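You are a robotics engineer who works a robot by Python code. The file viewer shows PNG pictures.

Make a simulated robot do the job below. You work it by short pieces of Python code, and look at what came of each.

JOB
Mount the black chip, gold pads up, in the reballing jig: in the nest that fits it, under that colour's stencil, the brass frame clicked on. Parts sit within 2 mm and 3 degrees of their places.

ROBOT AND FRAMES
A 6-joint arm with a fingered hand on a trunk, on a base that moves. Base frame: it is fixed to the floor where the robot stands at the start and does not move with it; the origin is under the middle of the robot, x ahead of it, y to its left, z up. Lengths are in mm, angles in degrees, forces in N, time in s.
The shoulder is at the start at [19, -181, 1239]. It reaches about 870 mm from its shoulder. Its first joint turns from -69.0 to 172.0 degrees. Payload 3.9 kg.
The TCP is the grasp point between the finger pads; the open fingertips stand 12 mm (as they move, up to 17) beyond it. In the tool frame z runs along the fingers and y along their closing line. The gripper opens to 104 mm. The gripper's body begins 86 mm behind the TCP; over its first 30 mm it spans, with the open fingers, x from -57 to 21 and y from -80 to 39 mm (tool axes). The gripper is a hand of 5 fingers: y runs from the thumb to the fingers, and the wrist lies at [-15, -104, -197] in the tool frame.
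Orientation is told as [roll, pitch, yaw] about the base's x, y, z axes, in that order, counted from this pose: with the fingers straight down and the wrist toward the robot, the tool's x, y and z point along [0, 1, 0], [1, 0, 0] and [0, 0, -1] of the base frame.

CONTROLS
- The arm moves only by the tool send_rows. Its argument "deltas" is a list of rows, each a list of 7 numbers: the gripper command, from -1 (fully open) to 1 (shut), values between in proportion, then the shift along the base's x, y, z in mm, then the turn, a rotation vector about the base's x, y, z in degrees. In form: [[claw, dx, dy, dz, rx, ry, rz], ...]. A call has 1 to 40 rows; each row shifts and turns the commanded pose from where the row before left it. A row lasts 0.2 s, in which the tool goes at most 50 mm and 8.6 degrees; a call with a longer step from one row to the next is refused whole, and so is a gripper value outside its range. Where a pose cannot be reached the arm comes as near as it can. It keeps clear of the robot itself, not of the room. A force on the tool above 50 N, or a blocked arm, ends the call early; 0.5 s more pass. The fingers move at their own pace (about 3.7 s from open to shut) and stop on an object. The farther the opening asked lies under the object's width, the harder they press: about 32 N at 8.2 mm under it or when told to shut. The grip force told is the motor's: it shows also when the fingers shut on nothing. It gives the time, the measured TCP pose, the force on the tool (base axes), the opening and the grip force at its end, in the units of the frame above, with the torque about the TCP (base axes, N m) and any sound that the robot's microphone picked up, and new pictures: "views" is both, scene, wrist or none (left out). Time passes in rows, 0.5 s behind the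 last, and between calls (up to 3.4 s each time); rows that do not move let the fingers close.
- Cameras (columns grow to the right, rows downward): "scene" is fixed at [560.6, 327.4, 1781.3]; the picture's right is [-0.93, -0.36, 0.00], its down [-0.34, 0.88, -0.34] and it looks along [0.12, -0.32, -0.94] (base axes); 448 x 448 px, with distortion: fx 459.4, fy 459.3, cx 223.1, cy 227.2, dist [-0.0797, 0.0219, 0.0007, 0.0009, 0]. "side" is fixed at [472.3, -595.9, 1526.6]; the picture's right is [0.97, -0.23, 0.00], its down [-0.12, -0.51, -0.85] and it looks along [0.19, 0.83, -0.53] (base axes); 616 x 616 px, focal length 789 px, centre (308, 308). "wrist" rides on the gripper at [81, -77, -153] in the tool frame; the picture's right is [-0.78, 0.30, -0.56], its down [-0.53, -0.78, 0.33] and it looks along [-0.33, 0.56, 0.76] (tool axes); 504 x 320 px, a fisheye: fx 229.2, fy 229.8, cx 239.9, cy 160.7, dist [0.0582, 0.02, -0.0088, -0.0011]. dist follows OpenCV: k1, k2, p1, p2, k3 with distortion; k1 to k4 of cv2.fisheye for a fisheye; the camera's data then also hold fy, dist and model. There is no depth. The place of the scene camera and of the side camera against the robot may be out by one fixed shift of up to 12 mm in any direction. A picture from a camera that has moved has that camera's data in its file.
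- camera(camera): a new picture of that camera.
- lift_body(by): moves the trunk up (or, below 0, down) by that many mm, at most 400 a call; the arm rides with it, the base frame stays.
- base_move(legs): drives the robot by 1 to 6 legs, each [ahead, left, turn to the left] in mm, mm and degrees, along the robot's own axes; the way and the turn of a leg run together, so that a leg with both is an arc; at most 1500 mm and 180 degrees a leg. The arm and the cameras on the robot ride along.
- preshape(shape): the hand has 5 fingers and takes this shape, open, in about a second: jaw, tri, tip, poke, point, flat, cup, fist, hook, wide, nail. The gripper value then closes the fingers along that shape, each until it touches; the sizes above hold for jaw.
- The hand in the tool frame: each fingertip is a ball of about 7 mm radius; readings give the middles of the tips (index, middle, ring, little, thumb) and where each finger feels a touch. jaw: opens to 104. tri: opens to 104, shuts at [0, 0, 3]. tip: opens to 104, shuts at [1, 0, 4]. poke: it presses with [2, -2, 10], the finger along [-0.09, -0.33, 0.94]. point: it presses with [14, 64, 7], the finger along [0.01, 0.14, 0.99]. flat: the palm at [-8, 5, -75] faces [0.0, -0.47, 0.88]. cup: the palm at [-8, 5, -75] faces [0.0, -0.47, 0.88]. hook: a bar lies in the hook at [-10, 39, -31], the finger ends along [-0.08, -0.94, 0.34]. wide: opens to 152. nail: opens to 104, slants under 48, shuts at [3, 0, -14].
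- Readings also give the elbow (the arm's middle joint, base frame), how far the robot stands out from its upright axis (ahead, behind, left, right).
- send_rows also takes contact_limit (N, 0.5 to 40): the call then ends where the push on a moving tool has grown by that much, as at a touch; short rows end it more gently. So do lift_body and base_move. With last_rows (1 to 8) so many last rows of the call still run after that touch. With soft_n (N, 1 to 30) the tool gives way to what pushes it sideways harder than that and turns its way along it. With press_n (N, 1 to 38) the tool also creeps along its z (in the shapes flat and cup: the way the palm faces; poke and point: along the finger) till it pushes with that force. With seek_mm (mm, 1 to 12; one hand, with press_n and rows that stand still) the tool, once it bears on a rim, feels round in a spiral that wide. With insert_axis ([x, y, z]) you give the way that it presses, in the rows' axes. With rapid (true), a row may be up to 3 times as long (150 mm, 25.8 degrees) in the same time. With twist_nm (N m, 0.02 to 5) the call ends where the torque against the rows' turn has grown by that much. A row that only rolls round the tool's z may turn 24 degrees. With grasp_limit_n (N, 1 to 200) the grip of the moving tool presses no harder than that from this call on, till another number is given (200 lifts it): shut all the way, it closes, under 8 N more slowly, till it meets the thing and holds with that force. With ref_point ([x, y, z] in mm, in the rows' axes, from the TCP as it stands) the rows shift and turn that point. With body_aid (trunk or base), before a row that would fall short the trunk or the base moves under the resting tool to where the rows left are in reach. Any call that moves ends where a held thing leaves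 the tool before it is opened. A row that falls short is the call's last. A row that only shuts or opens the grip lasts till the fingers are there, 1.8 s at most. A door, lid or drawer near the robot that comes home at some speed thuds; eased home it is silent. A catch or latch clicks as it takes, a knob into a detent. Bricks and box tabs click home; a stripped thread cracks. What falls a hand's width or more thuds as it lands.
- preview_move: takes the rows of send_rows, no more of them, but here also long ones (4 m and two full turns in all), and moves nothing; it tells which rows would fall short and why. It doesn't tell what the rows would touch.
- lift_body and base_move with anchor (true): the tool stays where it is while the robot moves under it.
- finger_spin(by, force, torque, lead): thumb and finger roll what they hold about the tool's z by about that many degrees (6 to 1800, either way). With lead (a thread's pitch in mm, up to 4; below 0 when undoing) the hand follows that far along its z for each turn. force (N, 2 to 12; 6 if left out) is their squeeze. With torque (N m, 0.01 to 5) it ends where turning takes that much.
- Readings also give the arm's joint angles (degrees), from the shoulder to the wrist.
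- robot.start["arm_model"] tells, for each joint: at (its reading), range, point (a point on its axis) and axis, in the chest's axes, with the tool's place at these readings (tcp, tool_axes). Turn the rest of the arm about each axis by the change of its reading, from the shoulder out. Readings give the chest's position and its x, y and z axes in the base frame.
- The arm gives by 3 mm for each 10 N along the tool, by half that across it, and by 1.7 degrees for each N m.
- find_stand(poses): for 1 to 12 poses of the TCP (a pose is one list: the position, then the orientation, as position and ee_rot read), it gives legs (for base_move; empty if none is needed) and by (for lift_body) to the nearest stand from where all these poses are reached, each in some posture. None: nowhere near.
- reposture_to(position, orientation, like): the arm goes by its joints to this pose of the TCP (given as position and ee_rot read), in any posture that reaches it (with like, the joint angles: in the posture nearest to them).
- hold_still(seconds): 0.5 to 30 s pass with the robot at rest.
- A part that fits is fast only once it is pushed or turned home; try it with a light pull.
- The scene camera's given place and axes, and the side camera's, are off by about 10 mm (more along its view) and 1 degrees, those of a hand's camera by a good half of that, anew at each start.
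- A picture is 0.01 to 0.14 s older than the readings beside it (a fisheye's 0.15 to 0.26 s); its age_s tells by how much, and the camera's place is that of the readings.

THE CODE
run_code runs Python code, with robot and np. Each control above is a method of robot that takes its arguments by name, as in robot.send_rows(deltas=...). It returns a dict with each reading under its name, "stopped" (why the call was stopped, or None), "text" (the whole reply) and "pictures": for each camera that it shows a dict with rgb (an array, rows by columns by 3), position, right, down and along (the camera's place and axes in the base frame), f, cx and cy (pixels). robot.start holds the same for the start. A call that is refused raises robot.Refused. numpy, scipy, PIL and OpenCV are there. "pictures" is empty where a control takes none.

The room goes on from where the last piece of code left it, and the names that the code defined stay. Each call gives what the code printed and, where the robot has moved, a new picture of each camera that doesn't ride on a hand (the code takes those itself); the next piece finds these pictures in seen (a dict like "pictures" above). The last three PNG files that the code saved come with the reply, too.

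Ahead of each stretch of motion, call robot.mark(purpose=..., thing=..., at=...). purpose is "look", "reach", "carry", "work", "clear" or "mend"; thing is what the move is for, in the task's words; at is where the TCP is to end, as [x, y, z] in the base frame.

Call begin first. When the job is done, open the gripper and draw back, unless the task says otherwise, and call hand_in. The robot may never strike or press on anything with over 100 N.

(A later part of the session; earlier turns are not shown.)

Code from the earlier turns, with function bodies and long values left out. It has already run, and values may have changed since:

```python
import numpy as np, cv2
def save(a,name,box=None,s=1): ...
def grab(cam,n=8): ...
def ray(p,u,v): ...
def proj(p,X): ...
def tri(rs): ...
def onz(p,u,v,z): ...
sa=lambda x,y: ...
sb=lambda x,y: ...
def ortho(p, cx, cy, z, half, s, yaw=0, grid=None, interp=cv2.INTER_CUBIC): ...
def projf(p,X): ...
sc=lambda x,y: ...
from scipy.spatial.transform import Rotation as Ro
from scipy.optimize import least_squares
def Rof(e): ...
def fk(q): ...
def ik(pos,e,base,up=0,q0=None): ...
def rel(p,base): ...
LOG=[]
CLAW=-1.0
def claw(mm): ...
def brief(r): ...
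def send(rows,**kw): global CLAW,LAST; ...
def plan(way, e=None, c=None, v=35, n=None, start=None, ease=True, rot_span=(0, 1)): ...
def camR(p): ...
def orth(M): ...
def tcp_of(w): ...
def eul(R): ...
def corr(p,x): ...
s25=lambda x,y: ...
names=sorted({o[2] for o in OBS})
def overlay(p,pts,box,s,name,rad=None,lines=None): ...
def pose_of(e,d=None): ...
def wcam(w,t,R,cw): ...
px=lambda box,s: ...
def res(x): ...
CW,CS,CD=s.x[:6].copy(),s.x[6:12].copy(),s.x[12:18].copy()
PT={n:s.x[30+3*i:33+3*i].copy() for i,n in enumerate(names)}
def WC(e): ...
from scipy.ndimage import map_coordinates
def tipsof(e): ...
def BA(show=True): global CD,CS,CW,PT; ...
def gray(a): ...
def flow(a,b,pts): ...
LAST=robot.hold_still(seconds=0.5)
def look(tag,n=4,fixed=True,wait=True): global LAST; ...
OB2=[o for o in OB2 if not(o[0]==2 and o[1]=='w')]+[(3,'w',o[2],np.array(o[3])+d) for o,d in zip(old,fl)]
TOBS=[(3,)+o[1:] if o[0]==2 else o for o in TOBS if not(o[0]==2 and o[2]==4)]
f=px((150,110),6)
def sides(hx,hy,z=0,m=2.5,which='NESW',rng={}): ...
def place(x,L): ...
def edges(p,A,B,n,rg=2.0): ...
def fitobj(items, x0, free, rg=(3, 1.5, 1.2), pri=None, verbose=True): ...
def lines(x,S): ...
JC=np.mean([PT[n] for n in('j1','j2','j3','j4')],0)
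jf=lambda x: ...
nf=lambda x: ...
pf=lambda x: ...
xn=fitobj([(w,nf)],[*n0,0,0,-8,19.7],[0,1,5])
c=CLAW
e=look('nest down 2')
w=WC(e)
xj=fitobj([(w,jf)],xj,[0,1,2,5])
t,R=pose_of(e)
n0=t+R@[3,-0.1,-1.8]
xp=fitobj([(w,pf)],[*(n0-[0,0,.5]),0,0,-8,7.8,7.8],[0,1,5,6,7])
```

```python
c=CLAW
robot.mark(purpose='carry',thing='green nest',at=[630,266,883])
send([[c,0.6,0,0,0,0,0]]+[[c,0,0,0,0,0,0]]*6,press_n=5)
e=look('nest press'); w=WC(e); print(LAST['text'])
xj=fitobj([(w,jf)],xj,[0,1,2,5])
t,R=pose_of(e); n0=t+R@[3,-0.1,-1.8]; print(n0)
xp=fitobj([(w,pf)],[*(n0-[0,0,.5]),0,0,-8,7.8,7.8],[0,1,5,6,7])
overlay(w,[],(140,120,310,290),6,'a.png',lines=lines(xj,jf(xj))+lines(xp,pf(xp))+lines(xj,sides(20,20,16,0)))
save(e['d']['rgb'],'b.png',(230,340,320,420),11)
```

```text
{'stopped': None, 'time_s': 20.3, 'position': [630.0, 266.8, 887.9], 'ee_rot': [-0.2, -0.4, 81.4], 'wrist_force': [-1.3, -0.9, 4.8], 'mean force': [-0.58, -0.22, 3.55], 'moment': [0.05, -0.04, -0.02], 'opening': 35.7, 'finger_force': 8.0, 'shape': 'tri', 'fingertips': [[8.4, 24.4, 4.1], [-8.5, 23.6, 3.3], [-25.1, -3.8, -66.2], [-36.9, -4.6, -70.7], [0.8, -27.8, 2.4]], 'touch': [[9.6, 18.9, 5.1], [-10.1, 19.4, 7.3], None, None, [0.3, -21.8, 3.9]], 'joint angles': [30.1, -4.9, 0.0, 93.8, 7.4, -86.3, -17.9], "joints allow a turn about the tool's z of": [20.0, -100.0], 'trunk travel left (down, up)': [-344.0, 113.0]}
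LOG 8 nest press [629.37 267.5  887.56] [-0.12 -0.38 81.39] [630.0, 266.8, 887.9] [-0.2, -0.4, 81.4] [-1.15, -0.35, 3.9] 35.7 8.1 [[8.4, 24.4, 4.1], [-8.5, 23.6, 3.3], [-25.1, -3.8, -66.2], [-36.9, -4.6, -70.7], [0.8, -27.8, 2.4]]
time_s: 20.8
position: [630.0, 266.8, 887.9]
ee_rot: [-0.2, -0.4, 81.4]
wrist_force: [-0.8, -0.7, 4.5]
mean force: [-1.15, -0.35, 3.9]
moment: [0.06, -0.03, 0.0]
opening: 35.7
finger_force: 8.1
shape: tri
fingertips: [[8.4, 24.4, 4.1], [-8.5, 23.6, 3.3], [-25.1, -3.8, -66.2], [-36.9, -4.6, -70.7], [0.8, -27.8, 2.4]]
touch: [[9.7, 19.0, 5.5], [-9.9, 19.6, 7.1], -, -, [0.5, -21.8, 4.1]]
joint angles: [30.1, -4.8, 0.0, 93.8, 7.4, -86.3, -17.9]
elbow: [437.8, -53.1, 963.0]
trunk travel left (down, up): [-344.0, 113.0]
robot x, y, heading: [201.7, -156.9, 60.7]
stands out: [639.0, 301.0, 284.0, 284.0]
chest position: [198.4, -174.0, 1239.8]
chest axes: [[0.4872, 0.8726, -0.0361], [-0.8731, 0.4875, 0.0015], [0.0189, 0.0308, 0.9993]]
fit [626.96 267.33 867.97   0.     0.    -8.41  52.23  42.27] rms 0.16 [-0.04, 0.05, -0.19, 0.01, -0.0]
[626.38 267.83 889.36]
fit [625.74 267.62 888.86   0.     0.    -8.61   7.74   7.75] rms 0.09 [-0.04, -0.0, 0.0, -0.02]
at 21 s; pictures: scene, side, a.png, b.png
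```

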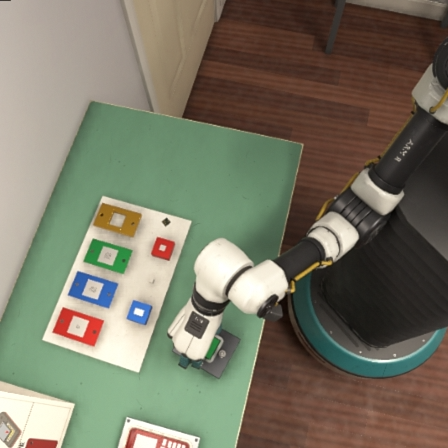

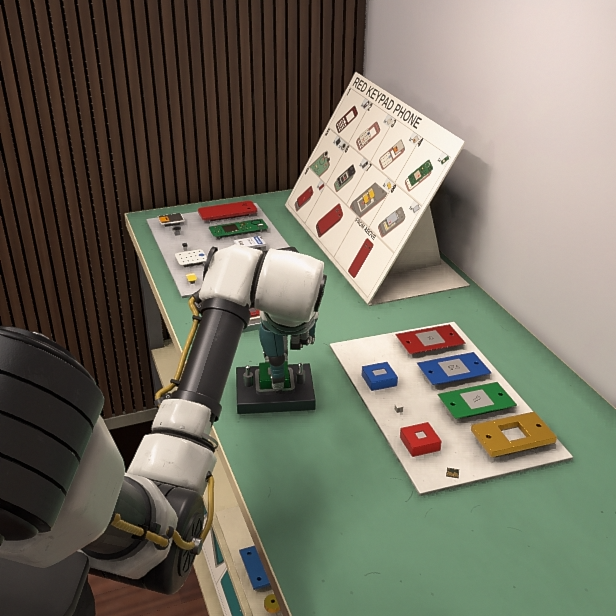

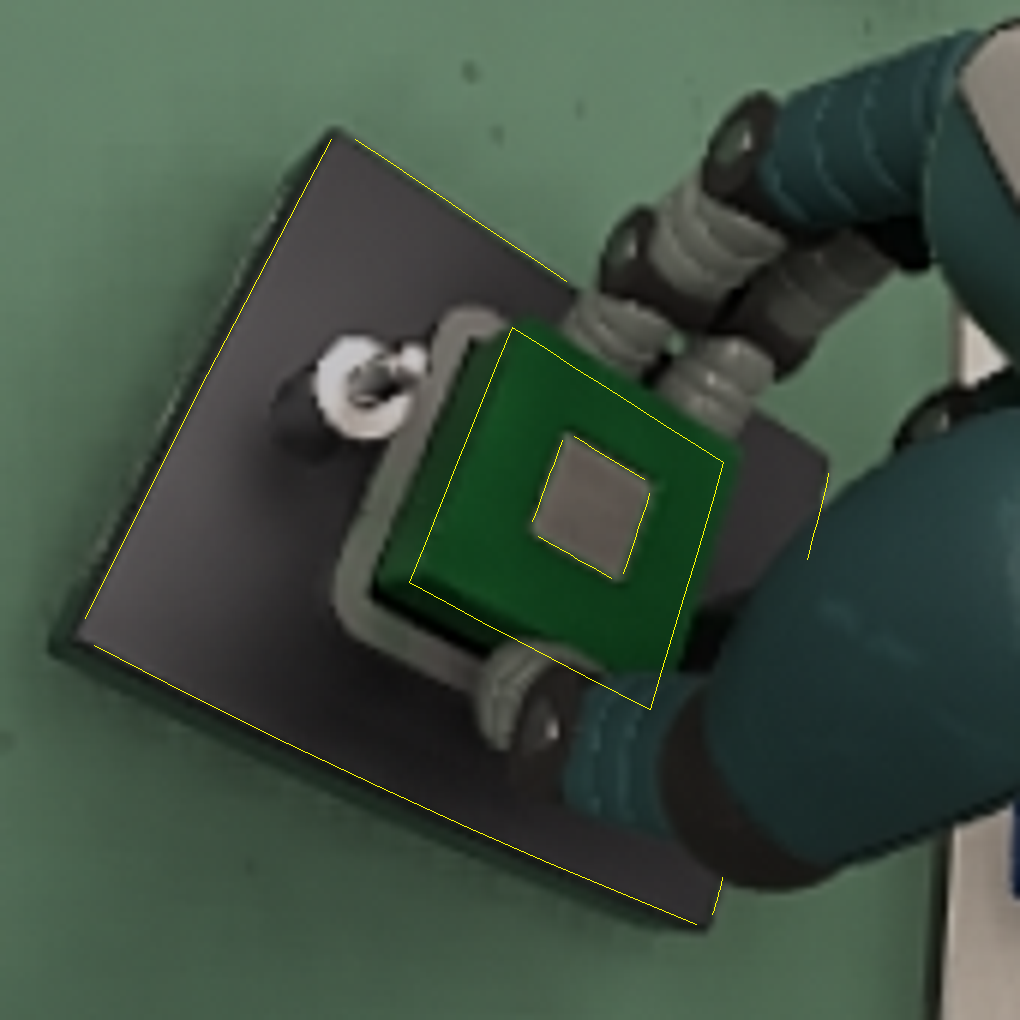

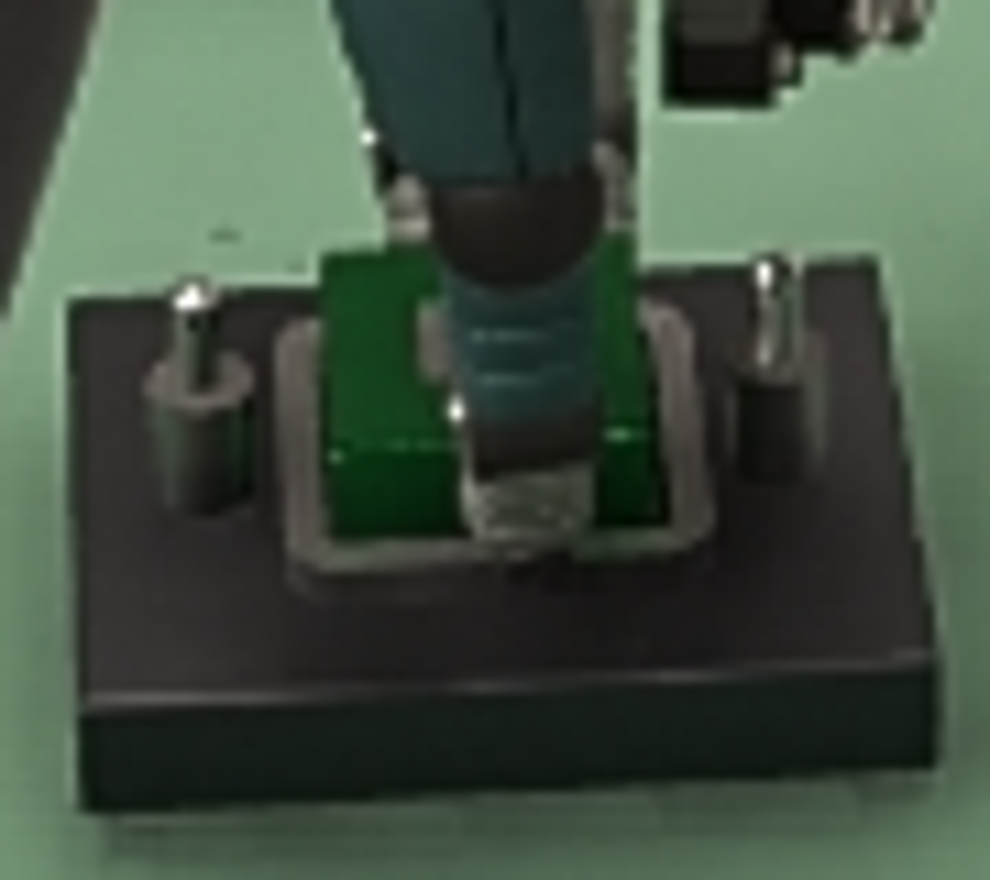

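```python
c=CLAW
robot.mark(purpose='clear',thing='green nest',at=[630,267,889])
send([[c,0.6,-0.2,1.2,0,0,0],[c,0,0,0,0,0,0],[claw(47),0,0,0,0,0,0]])
e=look('nest released'); w=WC(e); print(LAST['text'])
xj=fitobj([(w,jf)],xj,[0,1,2,5])
xp=fitobj([(w,pf)],[*(xj[:3]+[0,0,15.5]),0,0,-8,7.8,7.8],[0,1,5,6,7])
overlay(w,[],(140,120,310,290),6,'a.png',lines=lines(xj,jf(xj))+lines(xp,pf(xp))+lines(xj,sides(20,20,16,0)))
save(e['d']['rgb'],'b.png',(230,340,320,420),11)
```

```text
{'stopped': None, 'time_s': 22.5, 'position': [631.0, 267.0, 884.5], 'ee_rot': [0.0, 0.1, 81.3], 'wrist_force': [0.1, -0.4, 0.4], 'mean force': [-0.18, -0.13, 2.33], 'moment': [0.01, -0.02, -0.02], 'opening': 47.5, 'finger_force': 0.0, 'shape': 'tri', 'fingertips': [[9.4, 30.2, 3.4], [-8.9, 32.2, 4.6], [-25.3, -4.0, -65.5], [-37.4, -5.9, -70.1], [-0.3, -33.4, 3.2]], 'joint angles': [30.0, -4.8, 0.0, 93.7, 7.4, -86.4, -17.8], "joints allow a turn about the tool's z of": [20.0, -100.0], 'trunk travel left (down, up)': [-344.0, 113.0]}
LOG 9 nest released [629.85 266.03 884.09] [ 0.03  0.02 81.32] [630.9, 266.8, 884.9] [0.0, 0.0, 81.3] [-0.39, 0.01, -0.03] 46.9 0.1 [[9.4, 30.2, 3.4], [-9.1, 30.4, 4.1], [-25.3, -4.4, -64.1], [-37.2, -6.3, -68.8], [1.2, -32.4, 3.2]]
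time_s: 23.0
position: [630.9, 266.8, 884.9]
ee_rot: [0.0, 0.0, 81.3]
wrist_force: [-0.6, 0.2, -0.7]
mean force: [-0.39, 0.01, -0.03]
moment: [-0.02, 0.03, -0.02]
opening: 46.9
finger_force: 0.1
shape: tri
fingertips: [[9.4, 30.2, 3.4], [-9.1, 30.4, 4.1], [-25.3, -4.4, -64.1], [-37.2, -6.3, -68.8], [1.2, -32.4, 3.2]]
joint angles: [30.0, -4.8, 0.0, 93.8, 7.4, -86.5, -17.8]
elbow: [440.2, -56.4, 961.0]
trunk travel left (down, up): [-344.0, 113.0]
robot x, y, heading: [201.8, -156.9, 60.7]
stands out: [642.0, 301.0, 284.0, 284.0]
chest position: [198.8, -174.3, 1238.8]
chest axes: [[0.4872, 0.8725, -0.0367], [-0.8731, 0.4875, 0.0018], [0.0195, 0.0312, 0.9993]]
fit [626.83 267.11 866.21   0.     0.    -8.41  52.23  42.27] rms 0.13 [0.0, 0.1, -0.0, -0.0, -0.01]
fit [626.17 266.39 881.71   0.     0.    -8.31   7.66   7.7 ] rms 0.12 [0.0, 0.01, -0.0, 0.02]
at 23 s; pictures: scene, side, a.png, b.png
```

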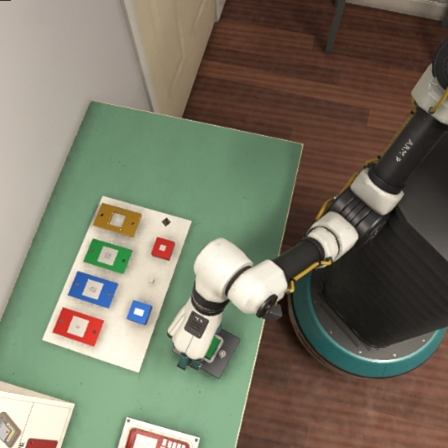

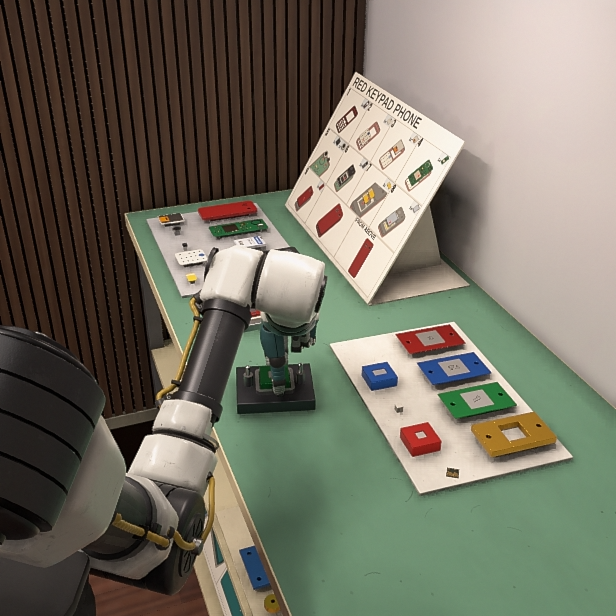

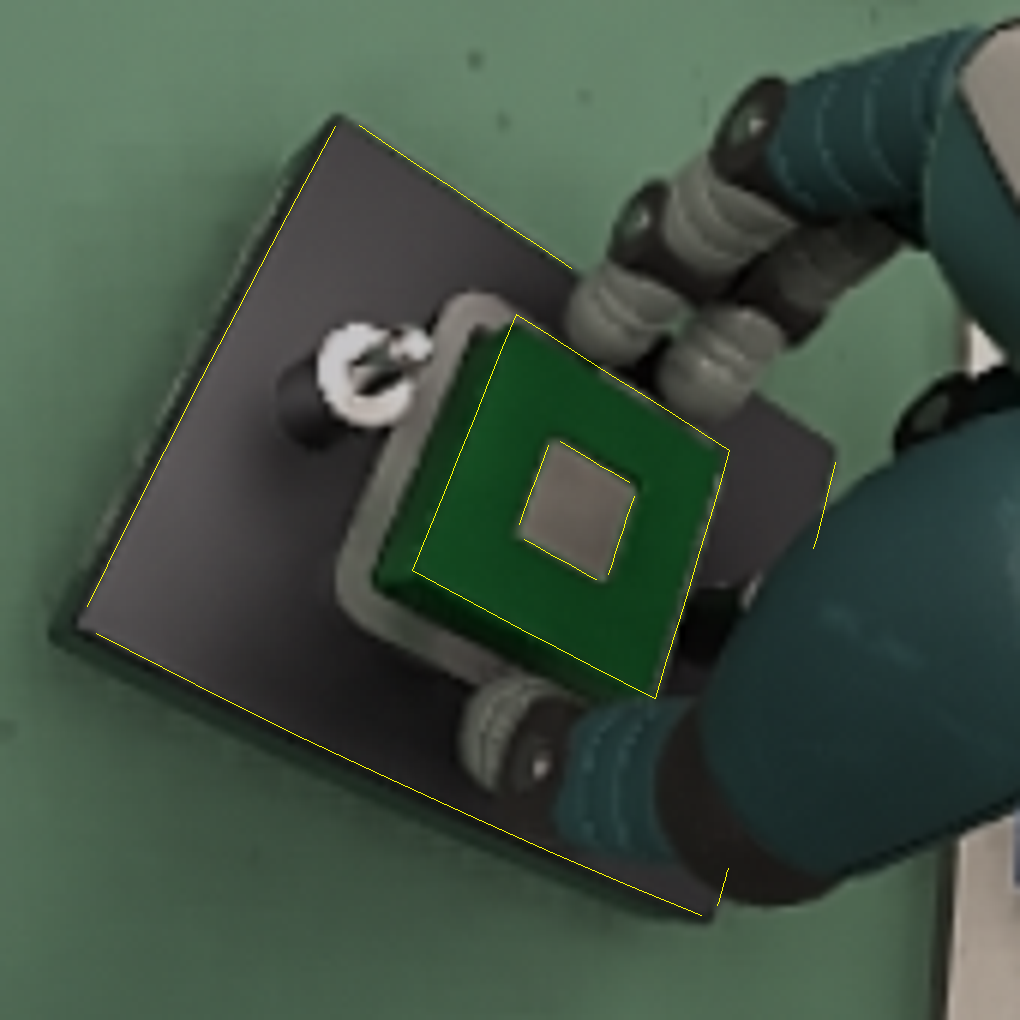

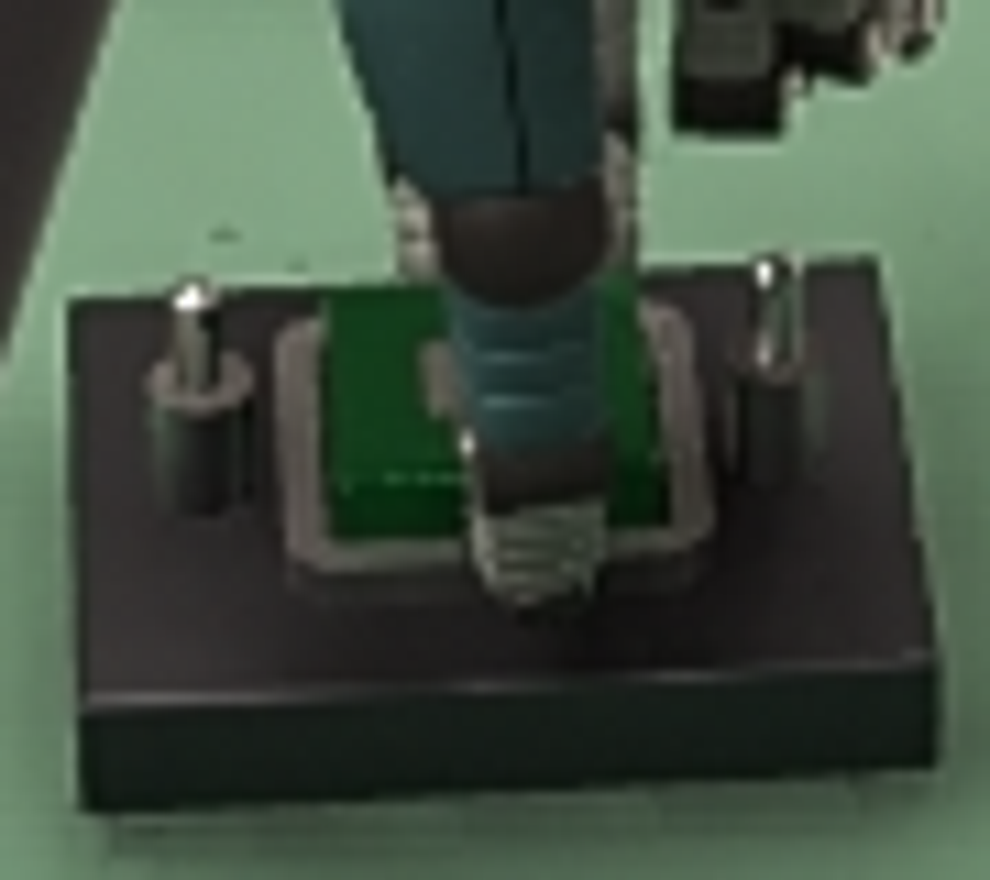

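```python
robot.mark(purpose='clear',thing='green nest',at=[636,260,930])
p=LAST['position']
send(plan([[p[0],p[1],918],[636,260,930]],None,v=35))
robot.mark(purpose='reach',thing='black chip',at=[807,57,875])
LAST=robot.preshape(shape='nail'); brief(LAST); CLAW=-1
e=look('jig clear',wait=False)
save(e['w']['rgb'],'b.png',(120,120,300,300),6)
send(plan([[740,140,935],[807.5,56.5,915],[807.5,56.5,876]],[0,0,62],claw(25),v=45,rot_span=(0,.85)))
e=look('above chip'); w=WC(e)
overlay(w,tipsof(e)[[0,4]],(170,130,310,270),7,'a.png',7)
```

```text
{'stopped': None, 'time_s': 24.0, 'position': [636.2, 259.1, 931.4], 'ee_rot': [-0.1, 0.0, 81.3], 'wrist_force': [0.6, 0.0, 0.0], 'moment': [0.01, 0.02, -0.03], 'opening': 47.1, 'finger_force': 0.1, 'shape': 'tri', 'fingertips': [[9.4, 30.2, 3.4], [-9.1, 30.4, 4.1], [-25.3, -5.5, -57.8], [-37.2, -7.3, -63.7], [1.2, -32.4, 3.2]], 'joint angles': [33.3, -3.7, 0.0, 98.1, 8.4, -93.9, -16.4], "joints allow a turn about the tool's z of": [30.0, -70.0], 'trunk travel left (down, up)': [-344.0, 113.0]}
{'stopped': None, 'time_s': 24.9, 'position': [636.0, 259.5, 931.2], 'ee_rot': [-0.1, 0.0, 81.3], 'wrist_force': [0.0, 0.0, 0.5], 'moment': [0.02, 0.02, -0.01], 'opening': 99.0, 'finger_force': 0.1, 'shape': 'nail', 'fingertips': [[-0.3, 58.2, 2.2], [-9.3, -4.8, -43.7], [-24.4, -6.8, -56.2], [-35.5, -8.0, -62.0], [-0.1, -58.8, 1.6]], 'joint angles': [33.3, -3.8, 0.0, 98.0, 8.4, -93.9, -16.4], 'trunk travel left (down, up)': [-344.0, 113.0]}
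LOG 10 jig clear [635.66 259.72 931.24] [-0.02 -0.02 81.31] [636.0, 259.5, 931.2] [-0.1, 0.0, 81.3] None 99.0 0.1 [[-0.3, 58.2, 2.2], [-9.3, -4.8, -43.7], [-24.4, -6.8, -56.2], [-35.5, -8.0, -62.0], [-0.1, -58.8, 1.6]]
{'stopped': None, 'time_s': 27.3, 'position': [806.8, 54.6, 876.0], 'ee_rot': [0.2, 0.1, 62.3], 'wrist_force': [0.8, -0.3, 0.3], 'moment': [-0.01, -0.03, 0.0], 'opening': 25.6, 'finger_force': 0.0, 'shape': 'nail', 'fingertips': [[3.1, 19.7, -13.7], [-9.1, -3.7, -47.4], [-24.9, -6.8, -55.0], [-36.4, -8.7, -60.4], [2.3, -20.3, -15.9]], 'joint angles': [6.1, 45.1, 0.0, 106.3, 40.5, -69.0, 10.7], "joints allow a turn about the tool's z of": [110.0, -90.0], 'trunk travel left (down, up)': [-344.0, 113.0]}
LOG 11 above chip [806.97  55.46 875.47] [ 0.19  0.07 62.36] [807.8, 55.6, 875.0] [0.1, 0.1, 62.3] [0.09, 0.07, -0.04] 25.6 0.0 [[3.1, 19.7, -13.7], [-9.1, -3.7, -47.4], [-24.9, -6.8, -55.0], [-36.4, -8.7, -60.4], [2.3, -20.3, -15.9]]
at 28 s; pictures: scene, side, b.png, a.png
```

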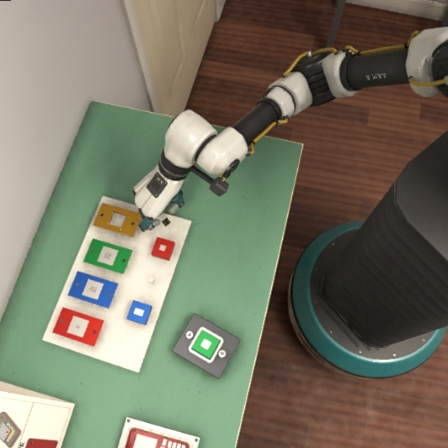

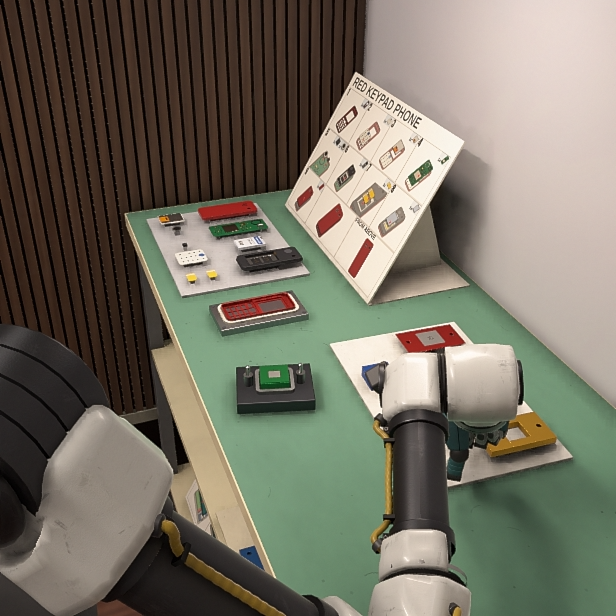

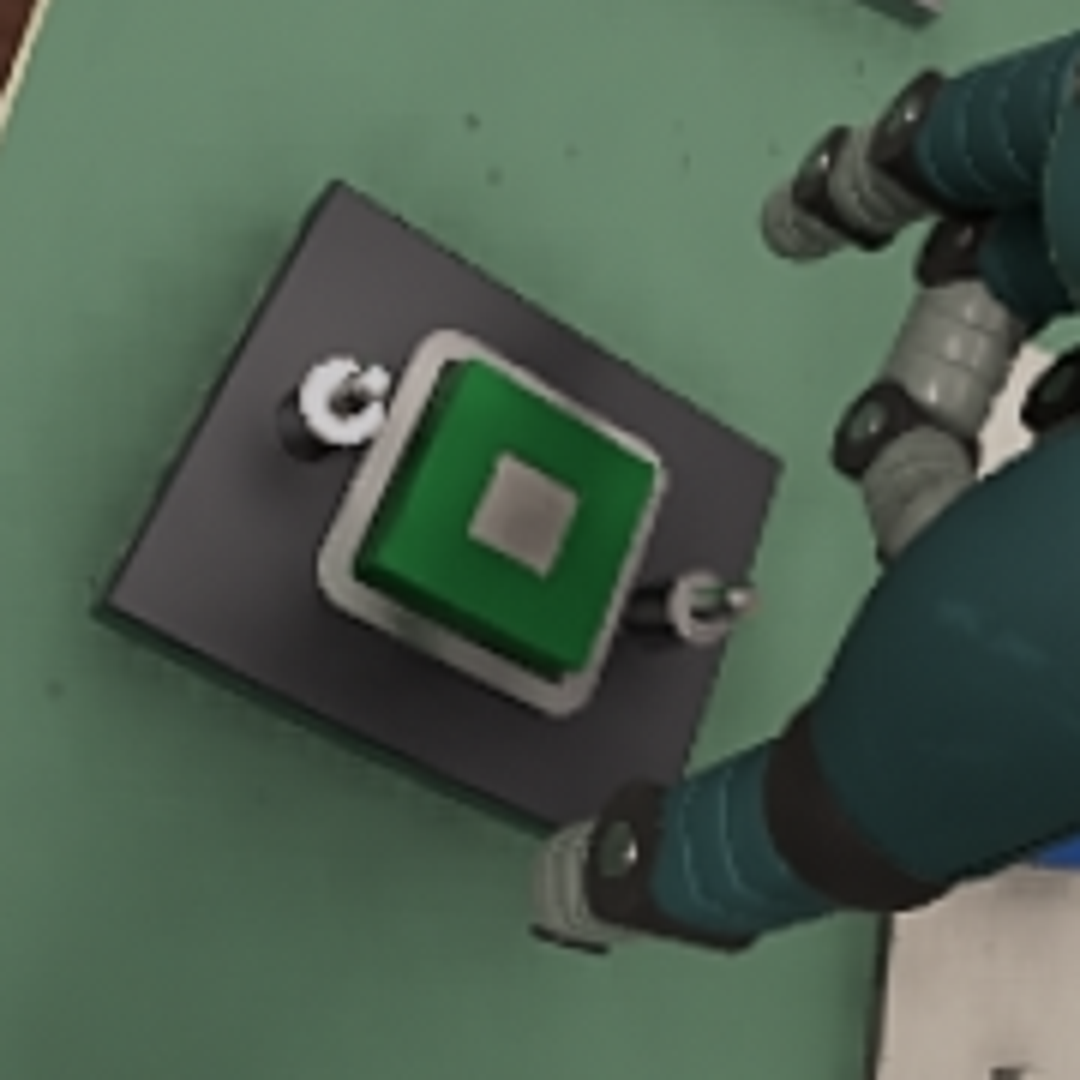

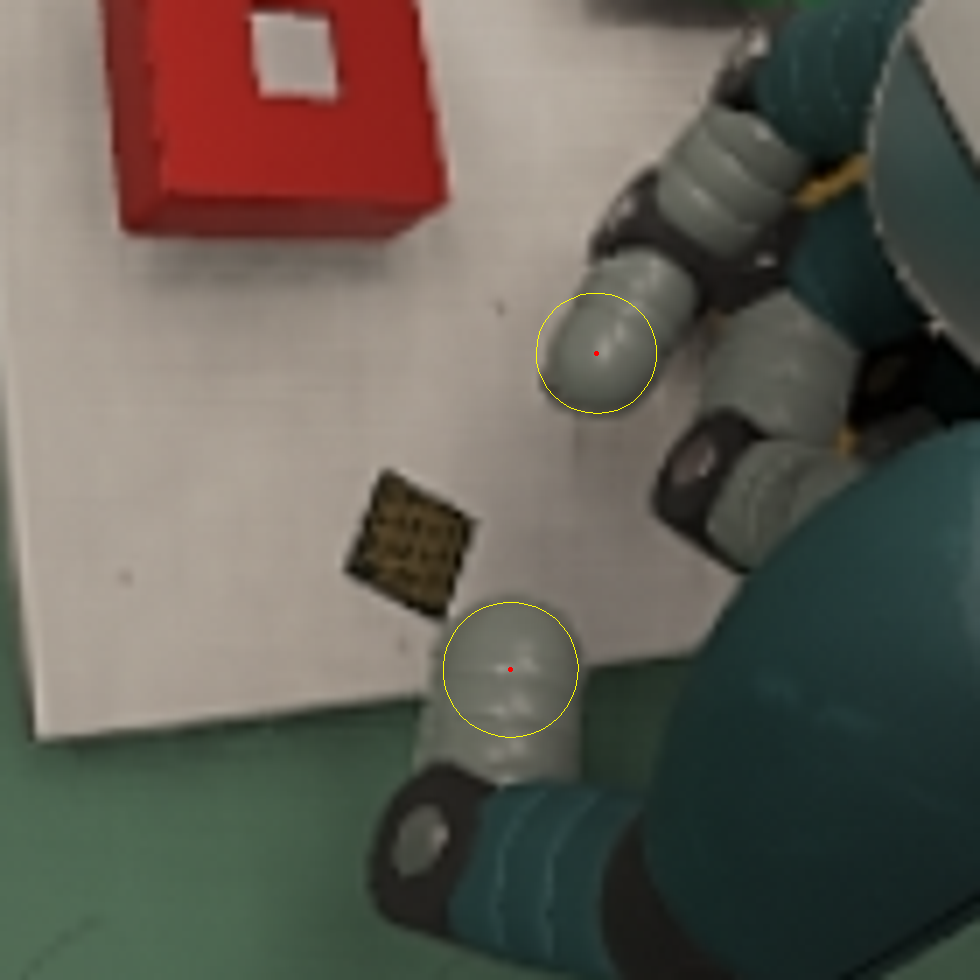

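```python
f=px((170,130),7)
for n,a in dict(mat1=(36,741),chip=(412,543),red=(296,56)).items(): OB2.append((11,'w',n,f(*a)))
for i,a in [(0,(601,357)),(4,(510,665))]: TOBS.append((11,'w',i,f(*a)))
f=px((120,120),6)
for n,a in dict(j4=(338,180),j1=(108,603),j3=(785,465),mat4=(1026,343),pinL=(375,380),pinR=(740,598)).items(): OB2.append((10,'w',n,f(*a)))
TOBS.append((10,'w',0,f(803,220)))
e=LOG[11]; w=WC(e)
overlay(w,[PT[n] for n in names if n!='green'],(0,0,360,320),3,'b.png')
BA()
w=WC(e); t,R=pose_of(e,e['dp'])
cf=lambda x:sides(x[6],x[7],m=1.5)
xc=fitobj([(w,cf)],[*PT['chip'][:2],PT['mat1'][2]+.7,0,0,-28,7.5,7.5],[0,1,5,6,7])
print(t,eul(R),'chip in tool',R.T@(xc[:3]-t))
save(ortho(w,*xc[:3],14,30,yaw=xc[5],grid=5),'a.png')
```

```text
[[ 0.67 -4.62 -0.13 -0.41 -0.41 -0.22]
 [ 2.42  5.12 -0.61 -0.27 -0.51  0.01]
 [-0.69 -2.84 -1.11 -0.06  0.16 -0.09]
 [ 0.78  0.18 -0.61 -0.12 -0.08  0.09]
 [ 1.45 -0.05 -1.04  0.01  0.02 -0.  ]
 [-0.05 -0.58  0.52 -0.1   0.08 -0.2 ]
 [-0.43 -0.47  0.49  0.04 -0.07 -0.01]
 [-0.12  1.46 -0.07 -0.02  0.06  0.55]
 [-1.26  0.01  0.33  0.04  0.02 -0.05]] [0.63 0.73 1.01 0.18 0.16 0.17] 1.116034284190012
bh1 [847.91 246.68 865.2 ] [1.16 1.01 1.19]
blue [774.96 256.75 869.49] [0.87 0.88 1.11]
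chip [805.71  57.73 855.6 ] [1.04 0.71 1.23]
fh1 [865.54  91.75 872.56] [1.12 0.78 1.21]
fh2 [937.13  97.43 872.52] [1.33 0.94 1.23]
gh1 [850.51 171.05 865.22] [1.05 0.8  1.19]
gh2 [921.77 176.74 865.19] [1.28 1.02 1.19]
green [808.88 172.96 869.46] [0.92 0.73 1.12]
j1 [568.89 232.53 867.7 ] [0.76 0.96 1.15]
j2 [671.82 218.26 867.83] [0.77 0.82 1.14]
j3 [683.87 301.37 867.74] [0.82 0.98 1.13]
j4 [580.26 315.88 867.7 ] [0.81 1.14 1.15]
mat1 [755.46  34.89 853.7 ] [1.   0.71 1.19]
mat2 [963.52  51.73 853.73] [1.51 1.08 1.2 ]
mat3 [937.48 379.09 853.77] [1.49 1.44 1.21]
mat4 [730.06 362.85 853.77] [0.97 1.22 1.19]
pinL [590.86 272.34 898.33] [0.75 1.02 1.16]
pinR [661.43 262.47 896.79] [0.76 0.92 1.15]
red [785.94 116.93 869.43] [0.91 0.67 1.11]
rh1 [841.29 324.89 865.17] [1.12 1.15 1.19]
fit [806.54  57.59 854.4    0.     0.   -26.41   7.75   7.73] rms 0.09 [-0.01, 0.0, -0.03, -0.01]
[805.71  55.47 875.8 ] [ 0.23  0.05 62.3 ] chip in tool [ 0.17  2.28 21.39]
at 28 s; pictures: b.png, a.png
```

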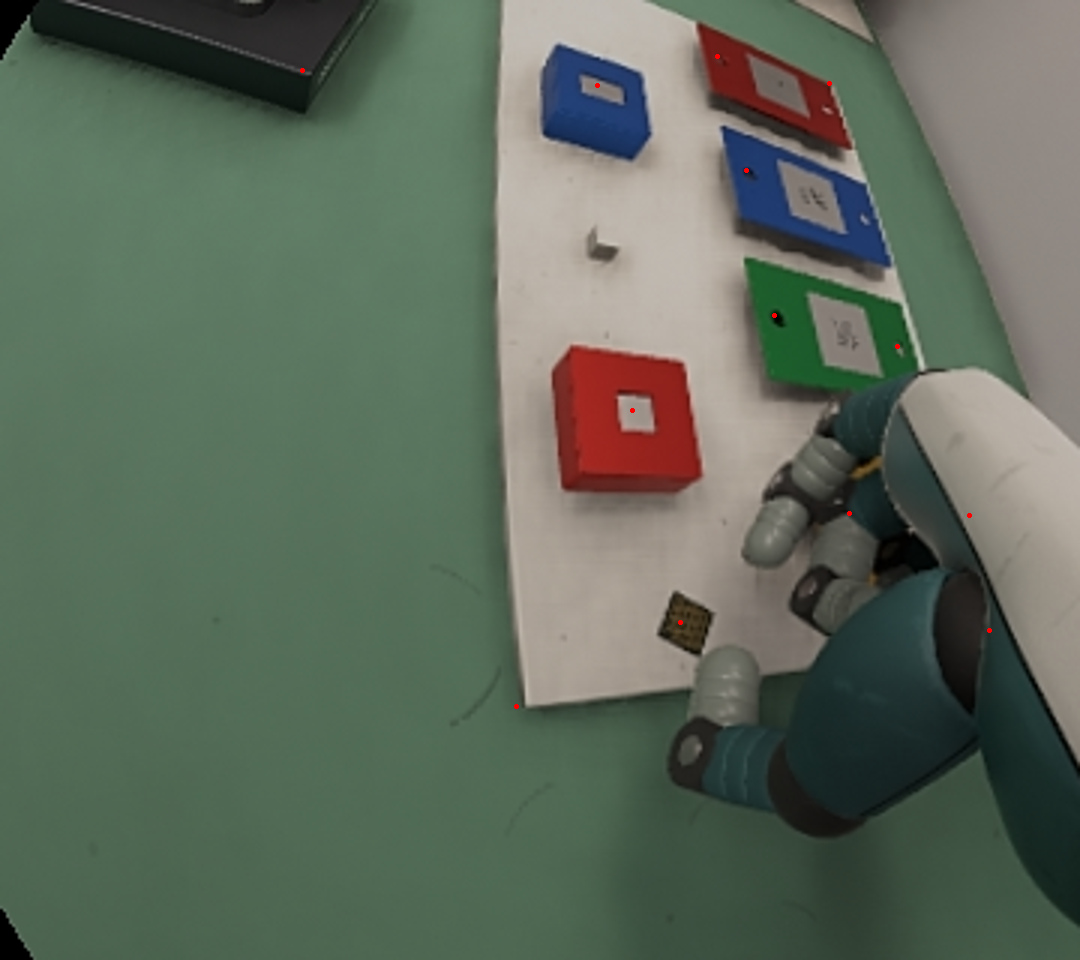

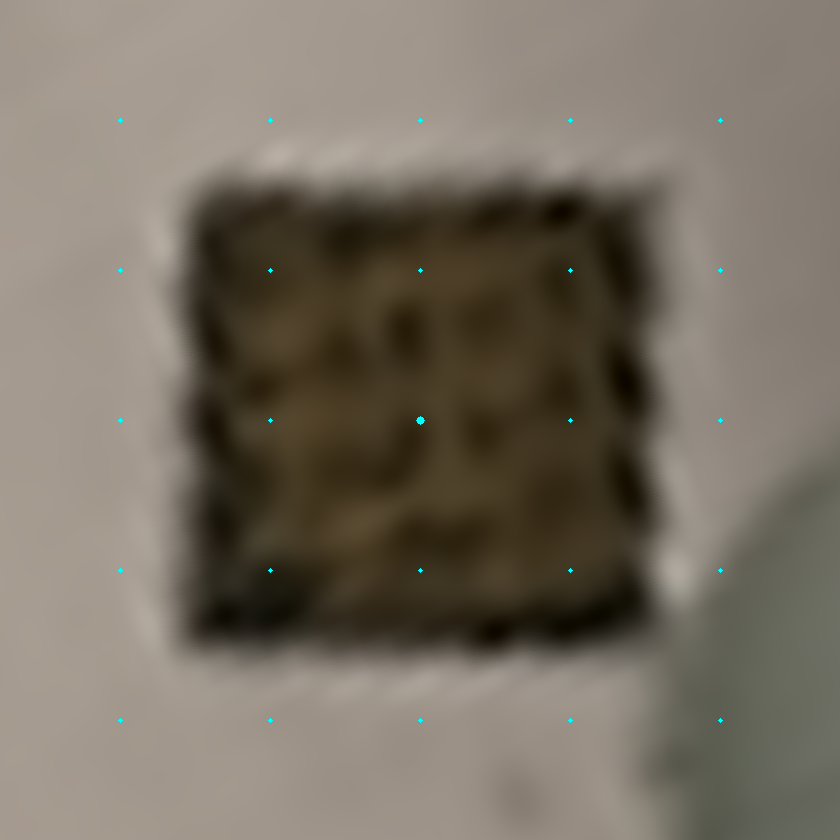

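```python
OB2=[o for o in OB2 if not(o[0]==10 and o[2]=='mat4')]
f=px((0,0),3)
for n,a in dict(blue=(602,90),rh1=(722,60),bh1=(750,174),gh1=(778,318),j2=(308,76)).items(): OB2.append((11,'w',n,f(*a)))
BA()
e=LOG[11]; w=WC(e); t,R=pose_of(e,e['dp'])
xc=fitobj([(w,cf)],[*PT['chip'][:2],PT['mat1'][2]+.8,0,0,-27,7.5,7.5],[0,1,5,6,7])
print(t,eul(R),'chip in tool',R.T@(xc[:3]-t))
mid=tipsof(e)[[0,4]].mean(0); print(mid,xc[:3]-mid)
```

```text
[[ 0.75 -4.68 -0.14 -0.42 -0.44 -0.22]
 [ 2.44  4.03 -0.57 -0.34 -0.51  0.02]
 [-0.87 -2.61 -1.21 -0.05  0.17 -0.07]
 [ 0.84  0.18 -0.72 -0.1  -0.09  0.08]
 [ 1.49 -0.03 -1.21  0.03  0.01 -0.02]
 [-0.03 -0.6   0.4  -0.09  0.07 -0.22]
 [-0.41 -0.43  0.44  0.05 -0.06 -0.02]
 [-0.15  1.24  0.12 -0.02 -0.    0.26]
 [-1.39  0.01  0.36  0.03  0.11 -0.01]] [0.62 0.68 1.01 0.16 0.16 0.17] 0.20247973378756964
bh1 [847.94 246.61 865.02] [1.07 0.98 1.14]
blue [775.05 256.78 869.33] [0.86 0.86 1.07]
chip [805.72  57.76 855.35] [1.05 0.71 1.2 ]
fh1 [865.59  91.76 872.31] [1.12 0.77 1.17]
fh2 [937.2   97.41 872.27] [1.33 0.93 1.19]
gh1 [850.53 171.13 865.06] [1.03 0.79 1.13]
gh2 [921.84 176.71 865.02] [1.27 1.01 1.14]
green [808.91 172.97 869.3 ] [0.92 0.72 1.08]
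j1 [568.86 232.61 867.63] [0.76 0.94 1.12]
j2 [671.78 218.23 867.74] [0.75 0.8  1.1 ]
j3 [683.98 301.29 867.71] [0.81 0.95 1.1 ]
j4 [580.37 315.97 867.65] [0.81 1.1  1.12]
mat1 [755.46  34.89 853.37] [1.   0.71 1.15]
mat2 [963.61  51.74 853.39] [1.52 1.07 1.16]
mat3 [937.72 379.23 853.43] [1.46 1.43 1.17]
mat4 [730.06 363.2  853.4 ] [0.95 1.16 1.15]
pinL [590.93 272.41 898.28] [0.76 0.99 1.14]
pinR [661.5  262.29 896.87] [0.75 0.92 1.13]
red [785.93 116.95 869.28] [0.91 0.65 1.08]
rh1 [841.55 324.99 865.02] [1.1  1.13 1.14]
fit [806.52  57.64 854.17   0.     0.   -26.4    7.76   7.74] rms 0.09 [-0.02, 0.0, -0.02, -0.0]
[805.58  55.48 875.82] [ 0.3   0.1  62.35] chip in tool [ 0.06  2.39 21.64]
[803.13  56.45 890.64] [  3.39   1.19 -36.46]
at 28 s; pictures: none, as the robot has not moved
```

```python
robot.mark(purpose='reach',thing='black chip',at=[810,56.7,847])
c=CLAW
send([[c,2.2,.8,-8,-.15,0,.8],[c,1.1,.4,-10,0,0,.45],[c,0,0,-5.5,0,0,0]],contact_limit=4)
e=look('over chip'); w=WC(e)
def track(e,k0,ns,zfix=None):
    # refine this picture's pose from fixed points, by warping an earlier fitted picture onto it
    w0=WC(LOG[k0]); d=np.zeros(6)
    for it in range(2):
        w=wcam(e['w'],*pose_of(e,d),CW); ob=[]
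        for n in ns:
            X=PT[n] if isinstance(n,str) else np.array(n)
            a,b=[gray(ortho(q,*X,12,4)) for q in(w0,w)]
            try: cc,M=cv2.findTransformECC(a[12:-12,12:-12],b,np.array([[1,0,12],[0,1,12]],np.float32),cv2.MOTION_TRANSLATION)
            except cv2.error: continue
            if cc>.9: ob.append((X,projf(w,X+[(M[0,2]-12)/4,-(M[1,2]-12)/4,0])[0]))
        def res(d):
            w=wcam(e['w'],*pose_of(e,d),CW); return np.r_[np.concatenate([(projf(w,X)[0]-uv)/.15 for X,uv in ob]),d/[.8,.8,.8,.12,.12,.12]]
        s=least_squares(res,d,loss='soft_l1'); d=s.x
    e['dp']=d; t,R=pose_of(e,d); print('track',len(ob),d,(s.fun[:-6]*.15).round(1),t,eul(R)); return t,R
t,R=track(e,11,['mat1','chip','red','blue','gh1','bh1'])
w=WC(e)
xc=fitobj([(w,cf)],xc,[0,1,5,6,7])
mid=tipsof(e)[[0,4]].mean(0); print(mid,xc[:3]-mid)
overlay(w,tipsof(e)[[0,4]],(170,130,310,270),7,'a.png',7,lines(xc,cf(xc)))
save(e['d']['rgb'],'b.png',(410,420,510,510),9)
```

```text
{'stopped': None, 'time_s': 29.3, 'position': [810.1, 57.2, 852.5], 'ee_rot': [-0.1, -0.2, 63.4], 'wrist_force': [0.2, -0.4, 0.0], 'moment': [0.01, 0.0, 0.0], 'opening': 25.6, 'finger_force': 0.0, 'shape': 'nail', 'fingertips': [[3.1, 19.7, -13.7], [-9.1, -3.7, -47.4], [-24.9, -6.8, -55.0], [-36.4, -8.7, -60.4], [2.3, -20.3, -15.9]], 'joint angles': [6.4, 42.3, 0.0, 102.7, 39.4, -66.7, 6.5], "joints allow a turn about the tool's z of": [120.0, -90.0], 'trunk travel left (down, up)': [-344.0, 113.0]}
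LOG 12 over chip [810.4   56.96 852.61] [-0.02 -0.18 63.36] [810.2, 56.7, 852.6] [-0.1, -0.2, 63.4] [-0.15, -0.36, -0.02] 25.6 0.0 [[3.1, 19.7, -13.7], [-9.1, -3.7, -47.4], [-24.9, -6.8, -55.0], [-36.4, -8.7, -60.4], [2.3, -20.3, -15.9]]
track 5 [-0.64  0.44  0.32  0.08  0.04  0.03] [ 0.1 -0.1 -0.   0.2 -0.1 -0.1 -0.  -0.1  0.   0.1] [809.76  57.4  852.93] [ 0.05 -0.23 63.39]
fit [806.73  57.75 854.17   0.     0.   -25.76   7.86   7.74] rms 0.17 [0.0, 0.02, -0.02, 0.05]
[807.2   58.28 867.73] [ -0.47  -0.53 -13.56]
at 30 s; pictures: scene, side, a.png, b.png
```

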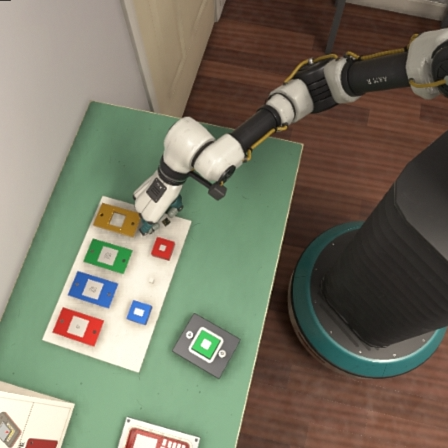

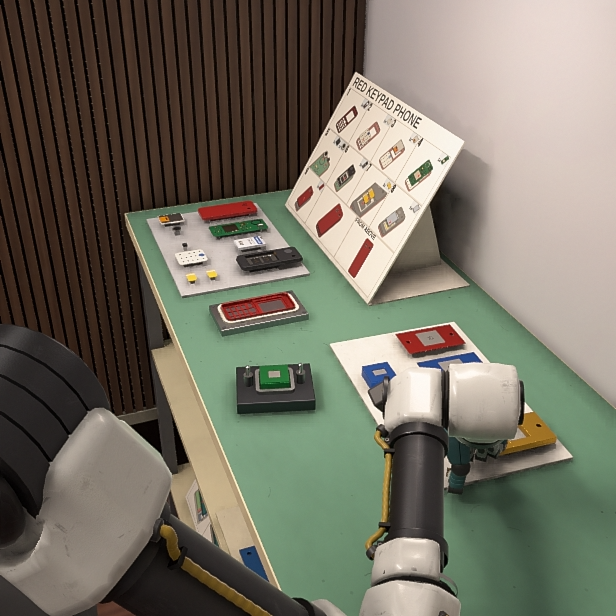

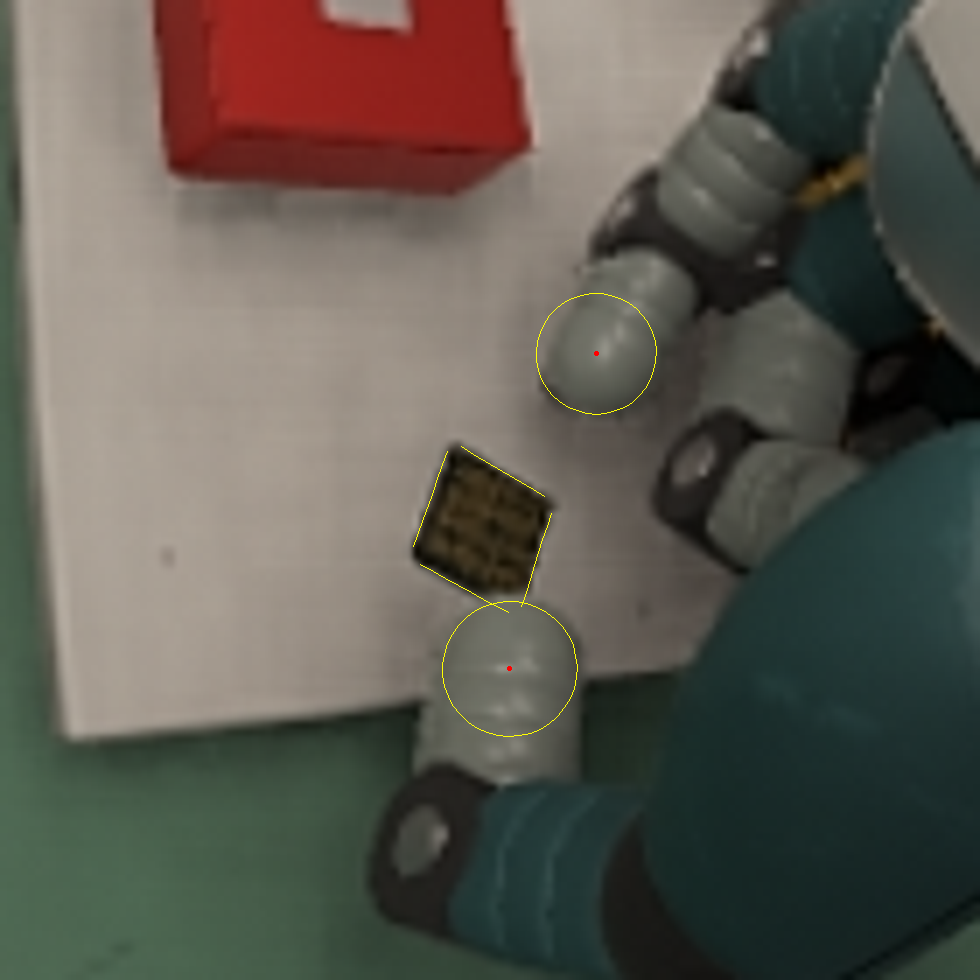

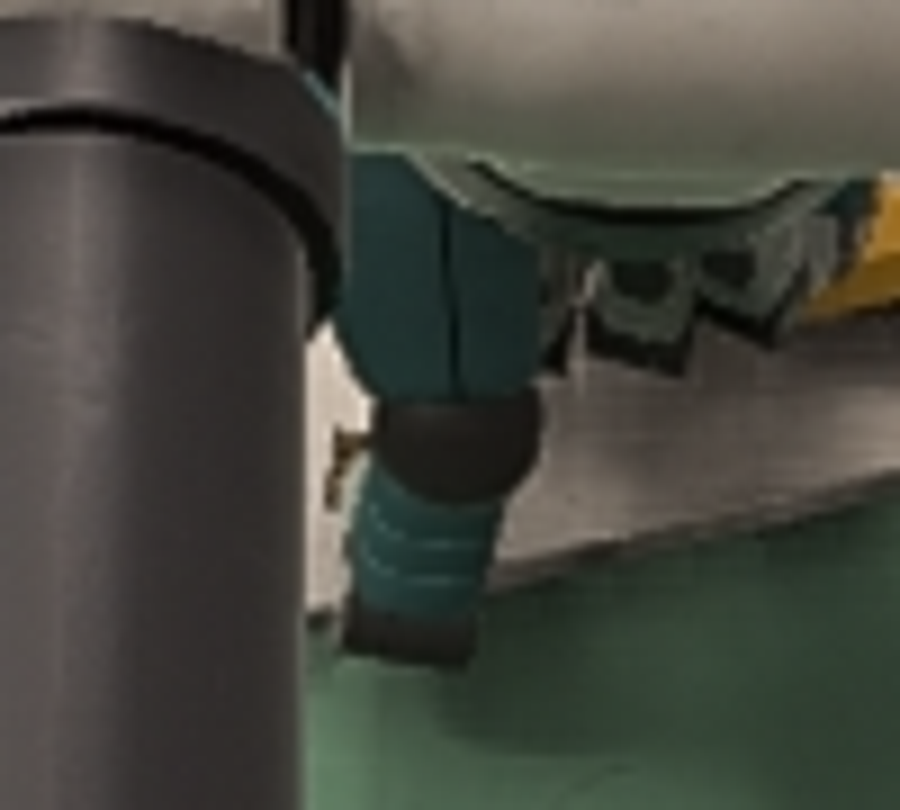

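```python
c=CLAW
r=send([[c,-.5,-.5,0,0,0,0]]+[[c,0,0,0,0,0,0]]*4,press_n=3)
if r['wrist_force'][2]>1.5:
    r=send([[1,0,0,0,0,0,0]]*6,press_n=3,grasp_limit_n=5)
e=look('chip pinched'); w=WC(e); print(LAST['text'])
overlay(w,tipsof(e)[[0,4]],(170,130,310,270),7,'a.png',7)
```

```text
{'stopped': None, 'time_s': 31.0, 'position': [809.3, 56.5, 849.0], 'ee_rot': [-0.1, -0.3, 63.4], 'wrist_force': [0.4, 0.6, 2.8], 'mean force': [-0.01, 0.12, 0.6], 'moment': [0.08, 0.0, 0.01], 'opening': 26.2, 'finger_force': 0.0, 'shape': 'nail', 'fingertips': [[3.1, 19.7, -13.7], [-9.1, -3.7, -47.4], [-24.9, -6.8, -55.0], [-36.4, -8.7, -60.4], [2.3, -20.3, -15.9]], 'touch': [[6.1, 14.3, -6.4], None, None, None, None], 'joint angles': [6.0, 42.0, 0.0, 102.3, 39.2, -66.0, 6.2], "joints allow a turn about the tool's z of": [130.0, -110.0], 'trunk travel left (down, up)': [-344.0, 113.0]}
{'stopped': None, 'time_s': 33.2, 'position': [809.1, 56.1, 849.5], 'ee_rot': [-0.1, -0.3, 63.4], 'wrist_force': [-1.0, 0.2, 4.0], 'mean force': [0.25, 0.28, 2.57], 'moment': [0.02, 0.0, 0.02], 'opening': 10.2, 'finger_force': 4.4, 'shape': 'nail', 'fingertips': [[3.6, 11.4, -14.0], [-9.6, -3.1, -55.8], [-24.7, -6.1, -63.7], [-37.2, -5.5, -68.5], [2.7, -14.4, -15.4]], 'touch': [[1.7, 8.3, -8.2], None, None, None, [-1.0, -9.4, -7.5]], 'joint angles': [6.0, 42.1, 0.0, 102.4, 39.3, -66.0, 6.3], "joints allow a turn about the tool's z of": [130.0, -110.0], 'trunk travel left (down, up)': [-344.0, 113.0]}
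LOG 13 chip pinched [809.33  56.68 848.95] [ 0.01 -0.32 63.39] [809.1, 56.1, 849.5] [-0.1, -0.3, 63.4] [-0.46, 0.29, 3.2] 10.2 5.2 [[3.6, 11.4, -14.0], [-9.1, -1.7, -57.0], [-24.6, -4.5, -63.6], [-37.2, -5.5, -68.5], [2.7, -14.4, -15.4]]
time_s: 33.7
position: [809.1, 56.1, 849.5]
ee_rot: [-0.1, -0.3, 63.4]
wrist_force: [-0.9, 0.7, 2.6]
mean force: [-0.46, 0.29, 3.2]
moment: [0.03, 0.03, -0.02]
opening: 10.2
finger_force: 5.2
shape: nail
fingertips: [[3.6, 11.4, -14.0], [-9.1, -1.7, -57.0], [-24.6, -4.5, -63.6], [-37.2, -5.5, -68.5], [2.7, -14.4, -15.4]]
touch: [[1.1, 8.8, -7.6], -, -, -, [-1.1, -9.0, -6.8]]
joint angles: [6.0, 42.1, 0.0, 102.4, 39.3, -66.0, 6.3]
elbow: [589.1, -296.5, 998.1]
trunk travel left (down, up): [-344.0, 113.0]
robot x, y, heading: [201.7, -156.9, 60.7]
stands out: [534.0, 301.0, 284.0, 485.0]
chest position: [198.8, -175.1, 1241.0]
chest axes: [[0.4871, 0.8726, -0.0356], [-0.8731, 0.4875, 0.0032], [0.0201, 0.0295, 0.9994]]
at 34 s; pictures: scene, side, a.png
```

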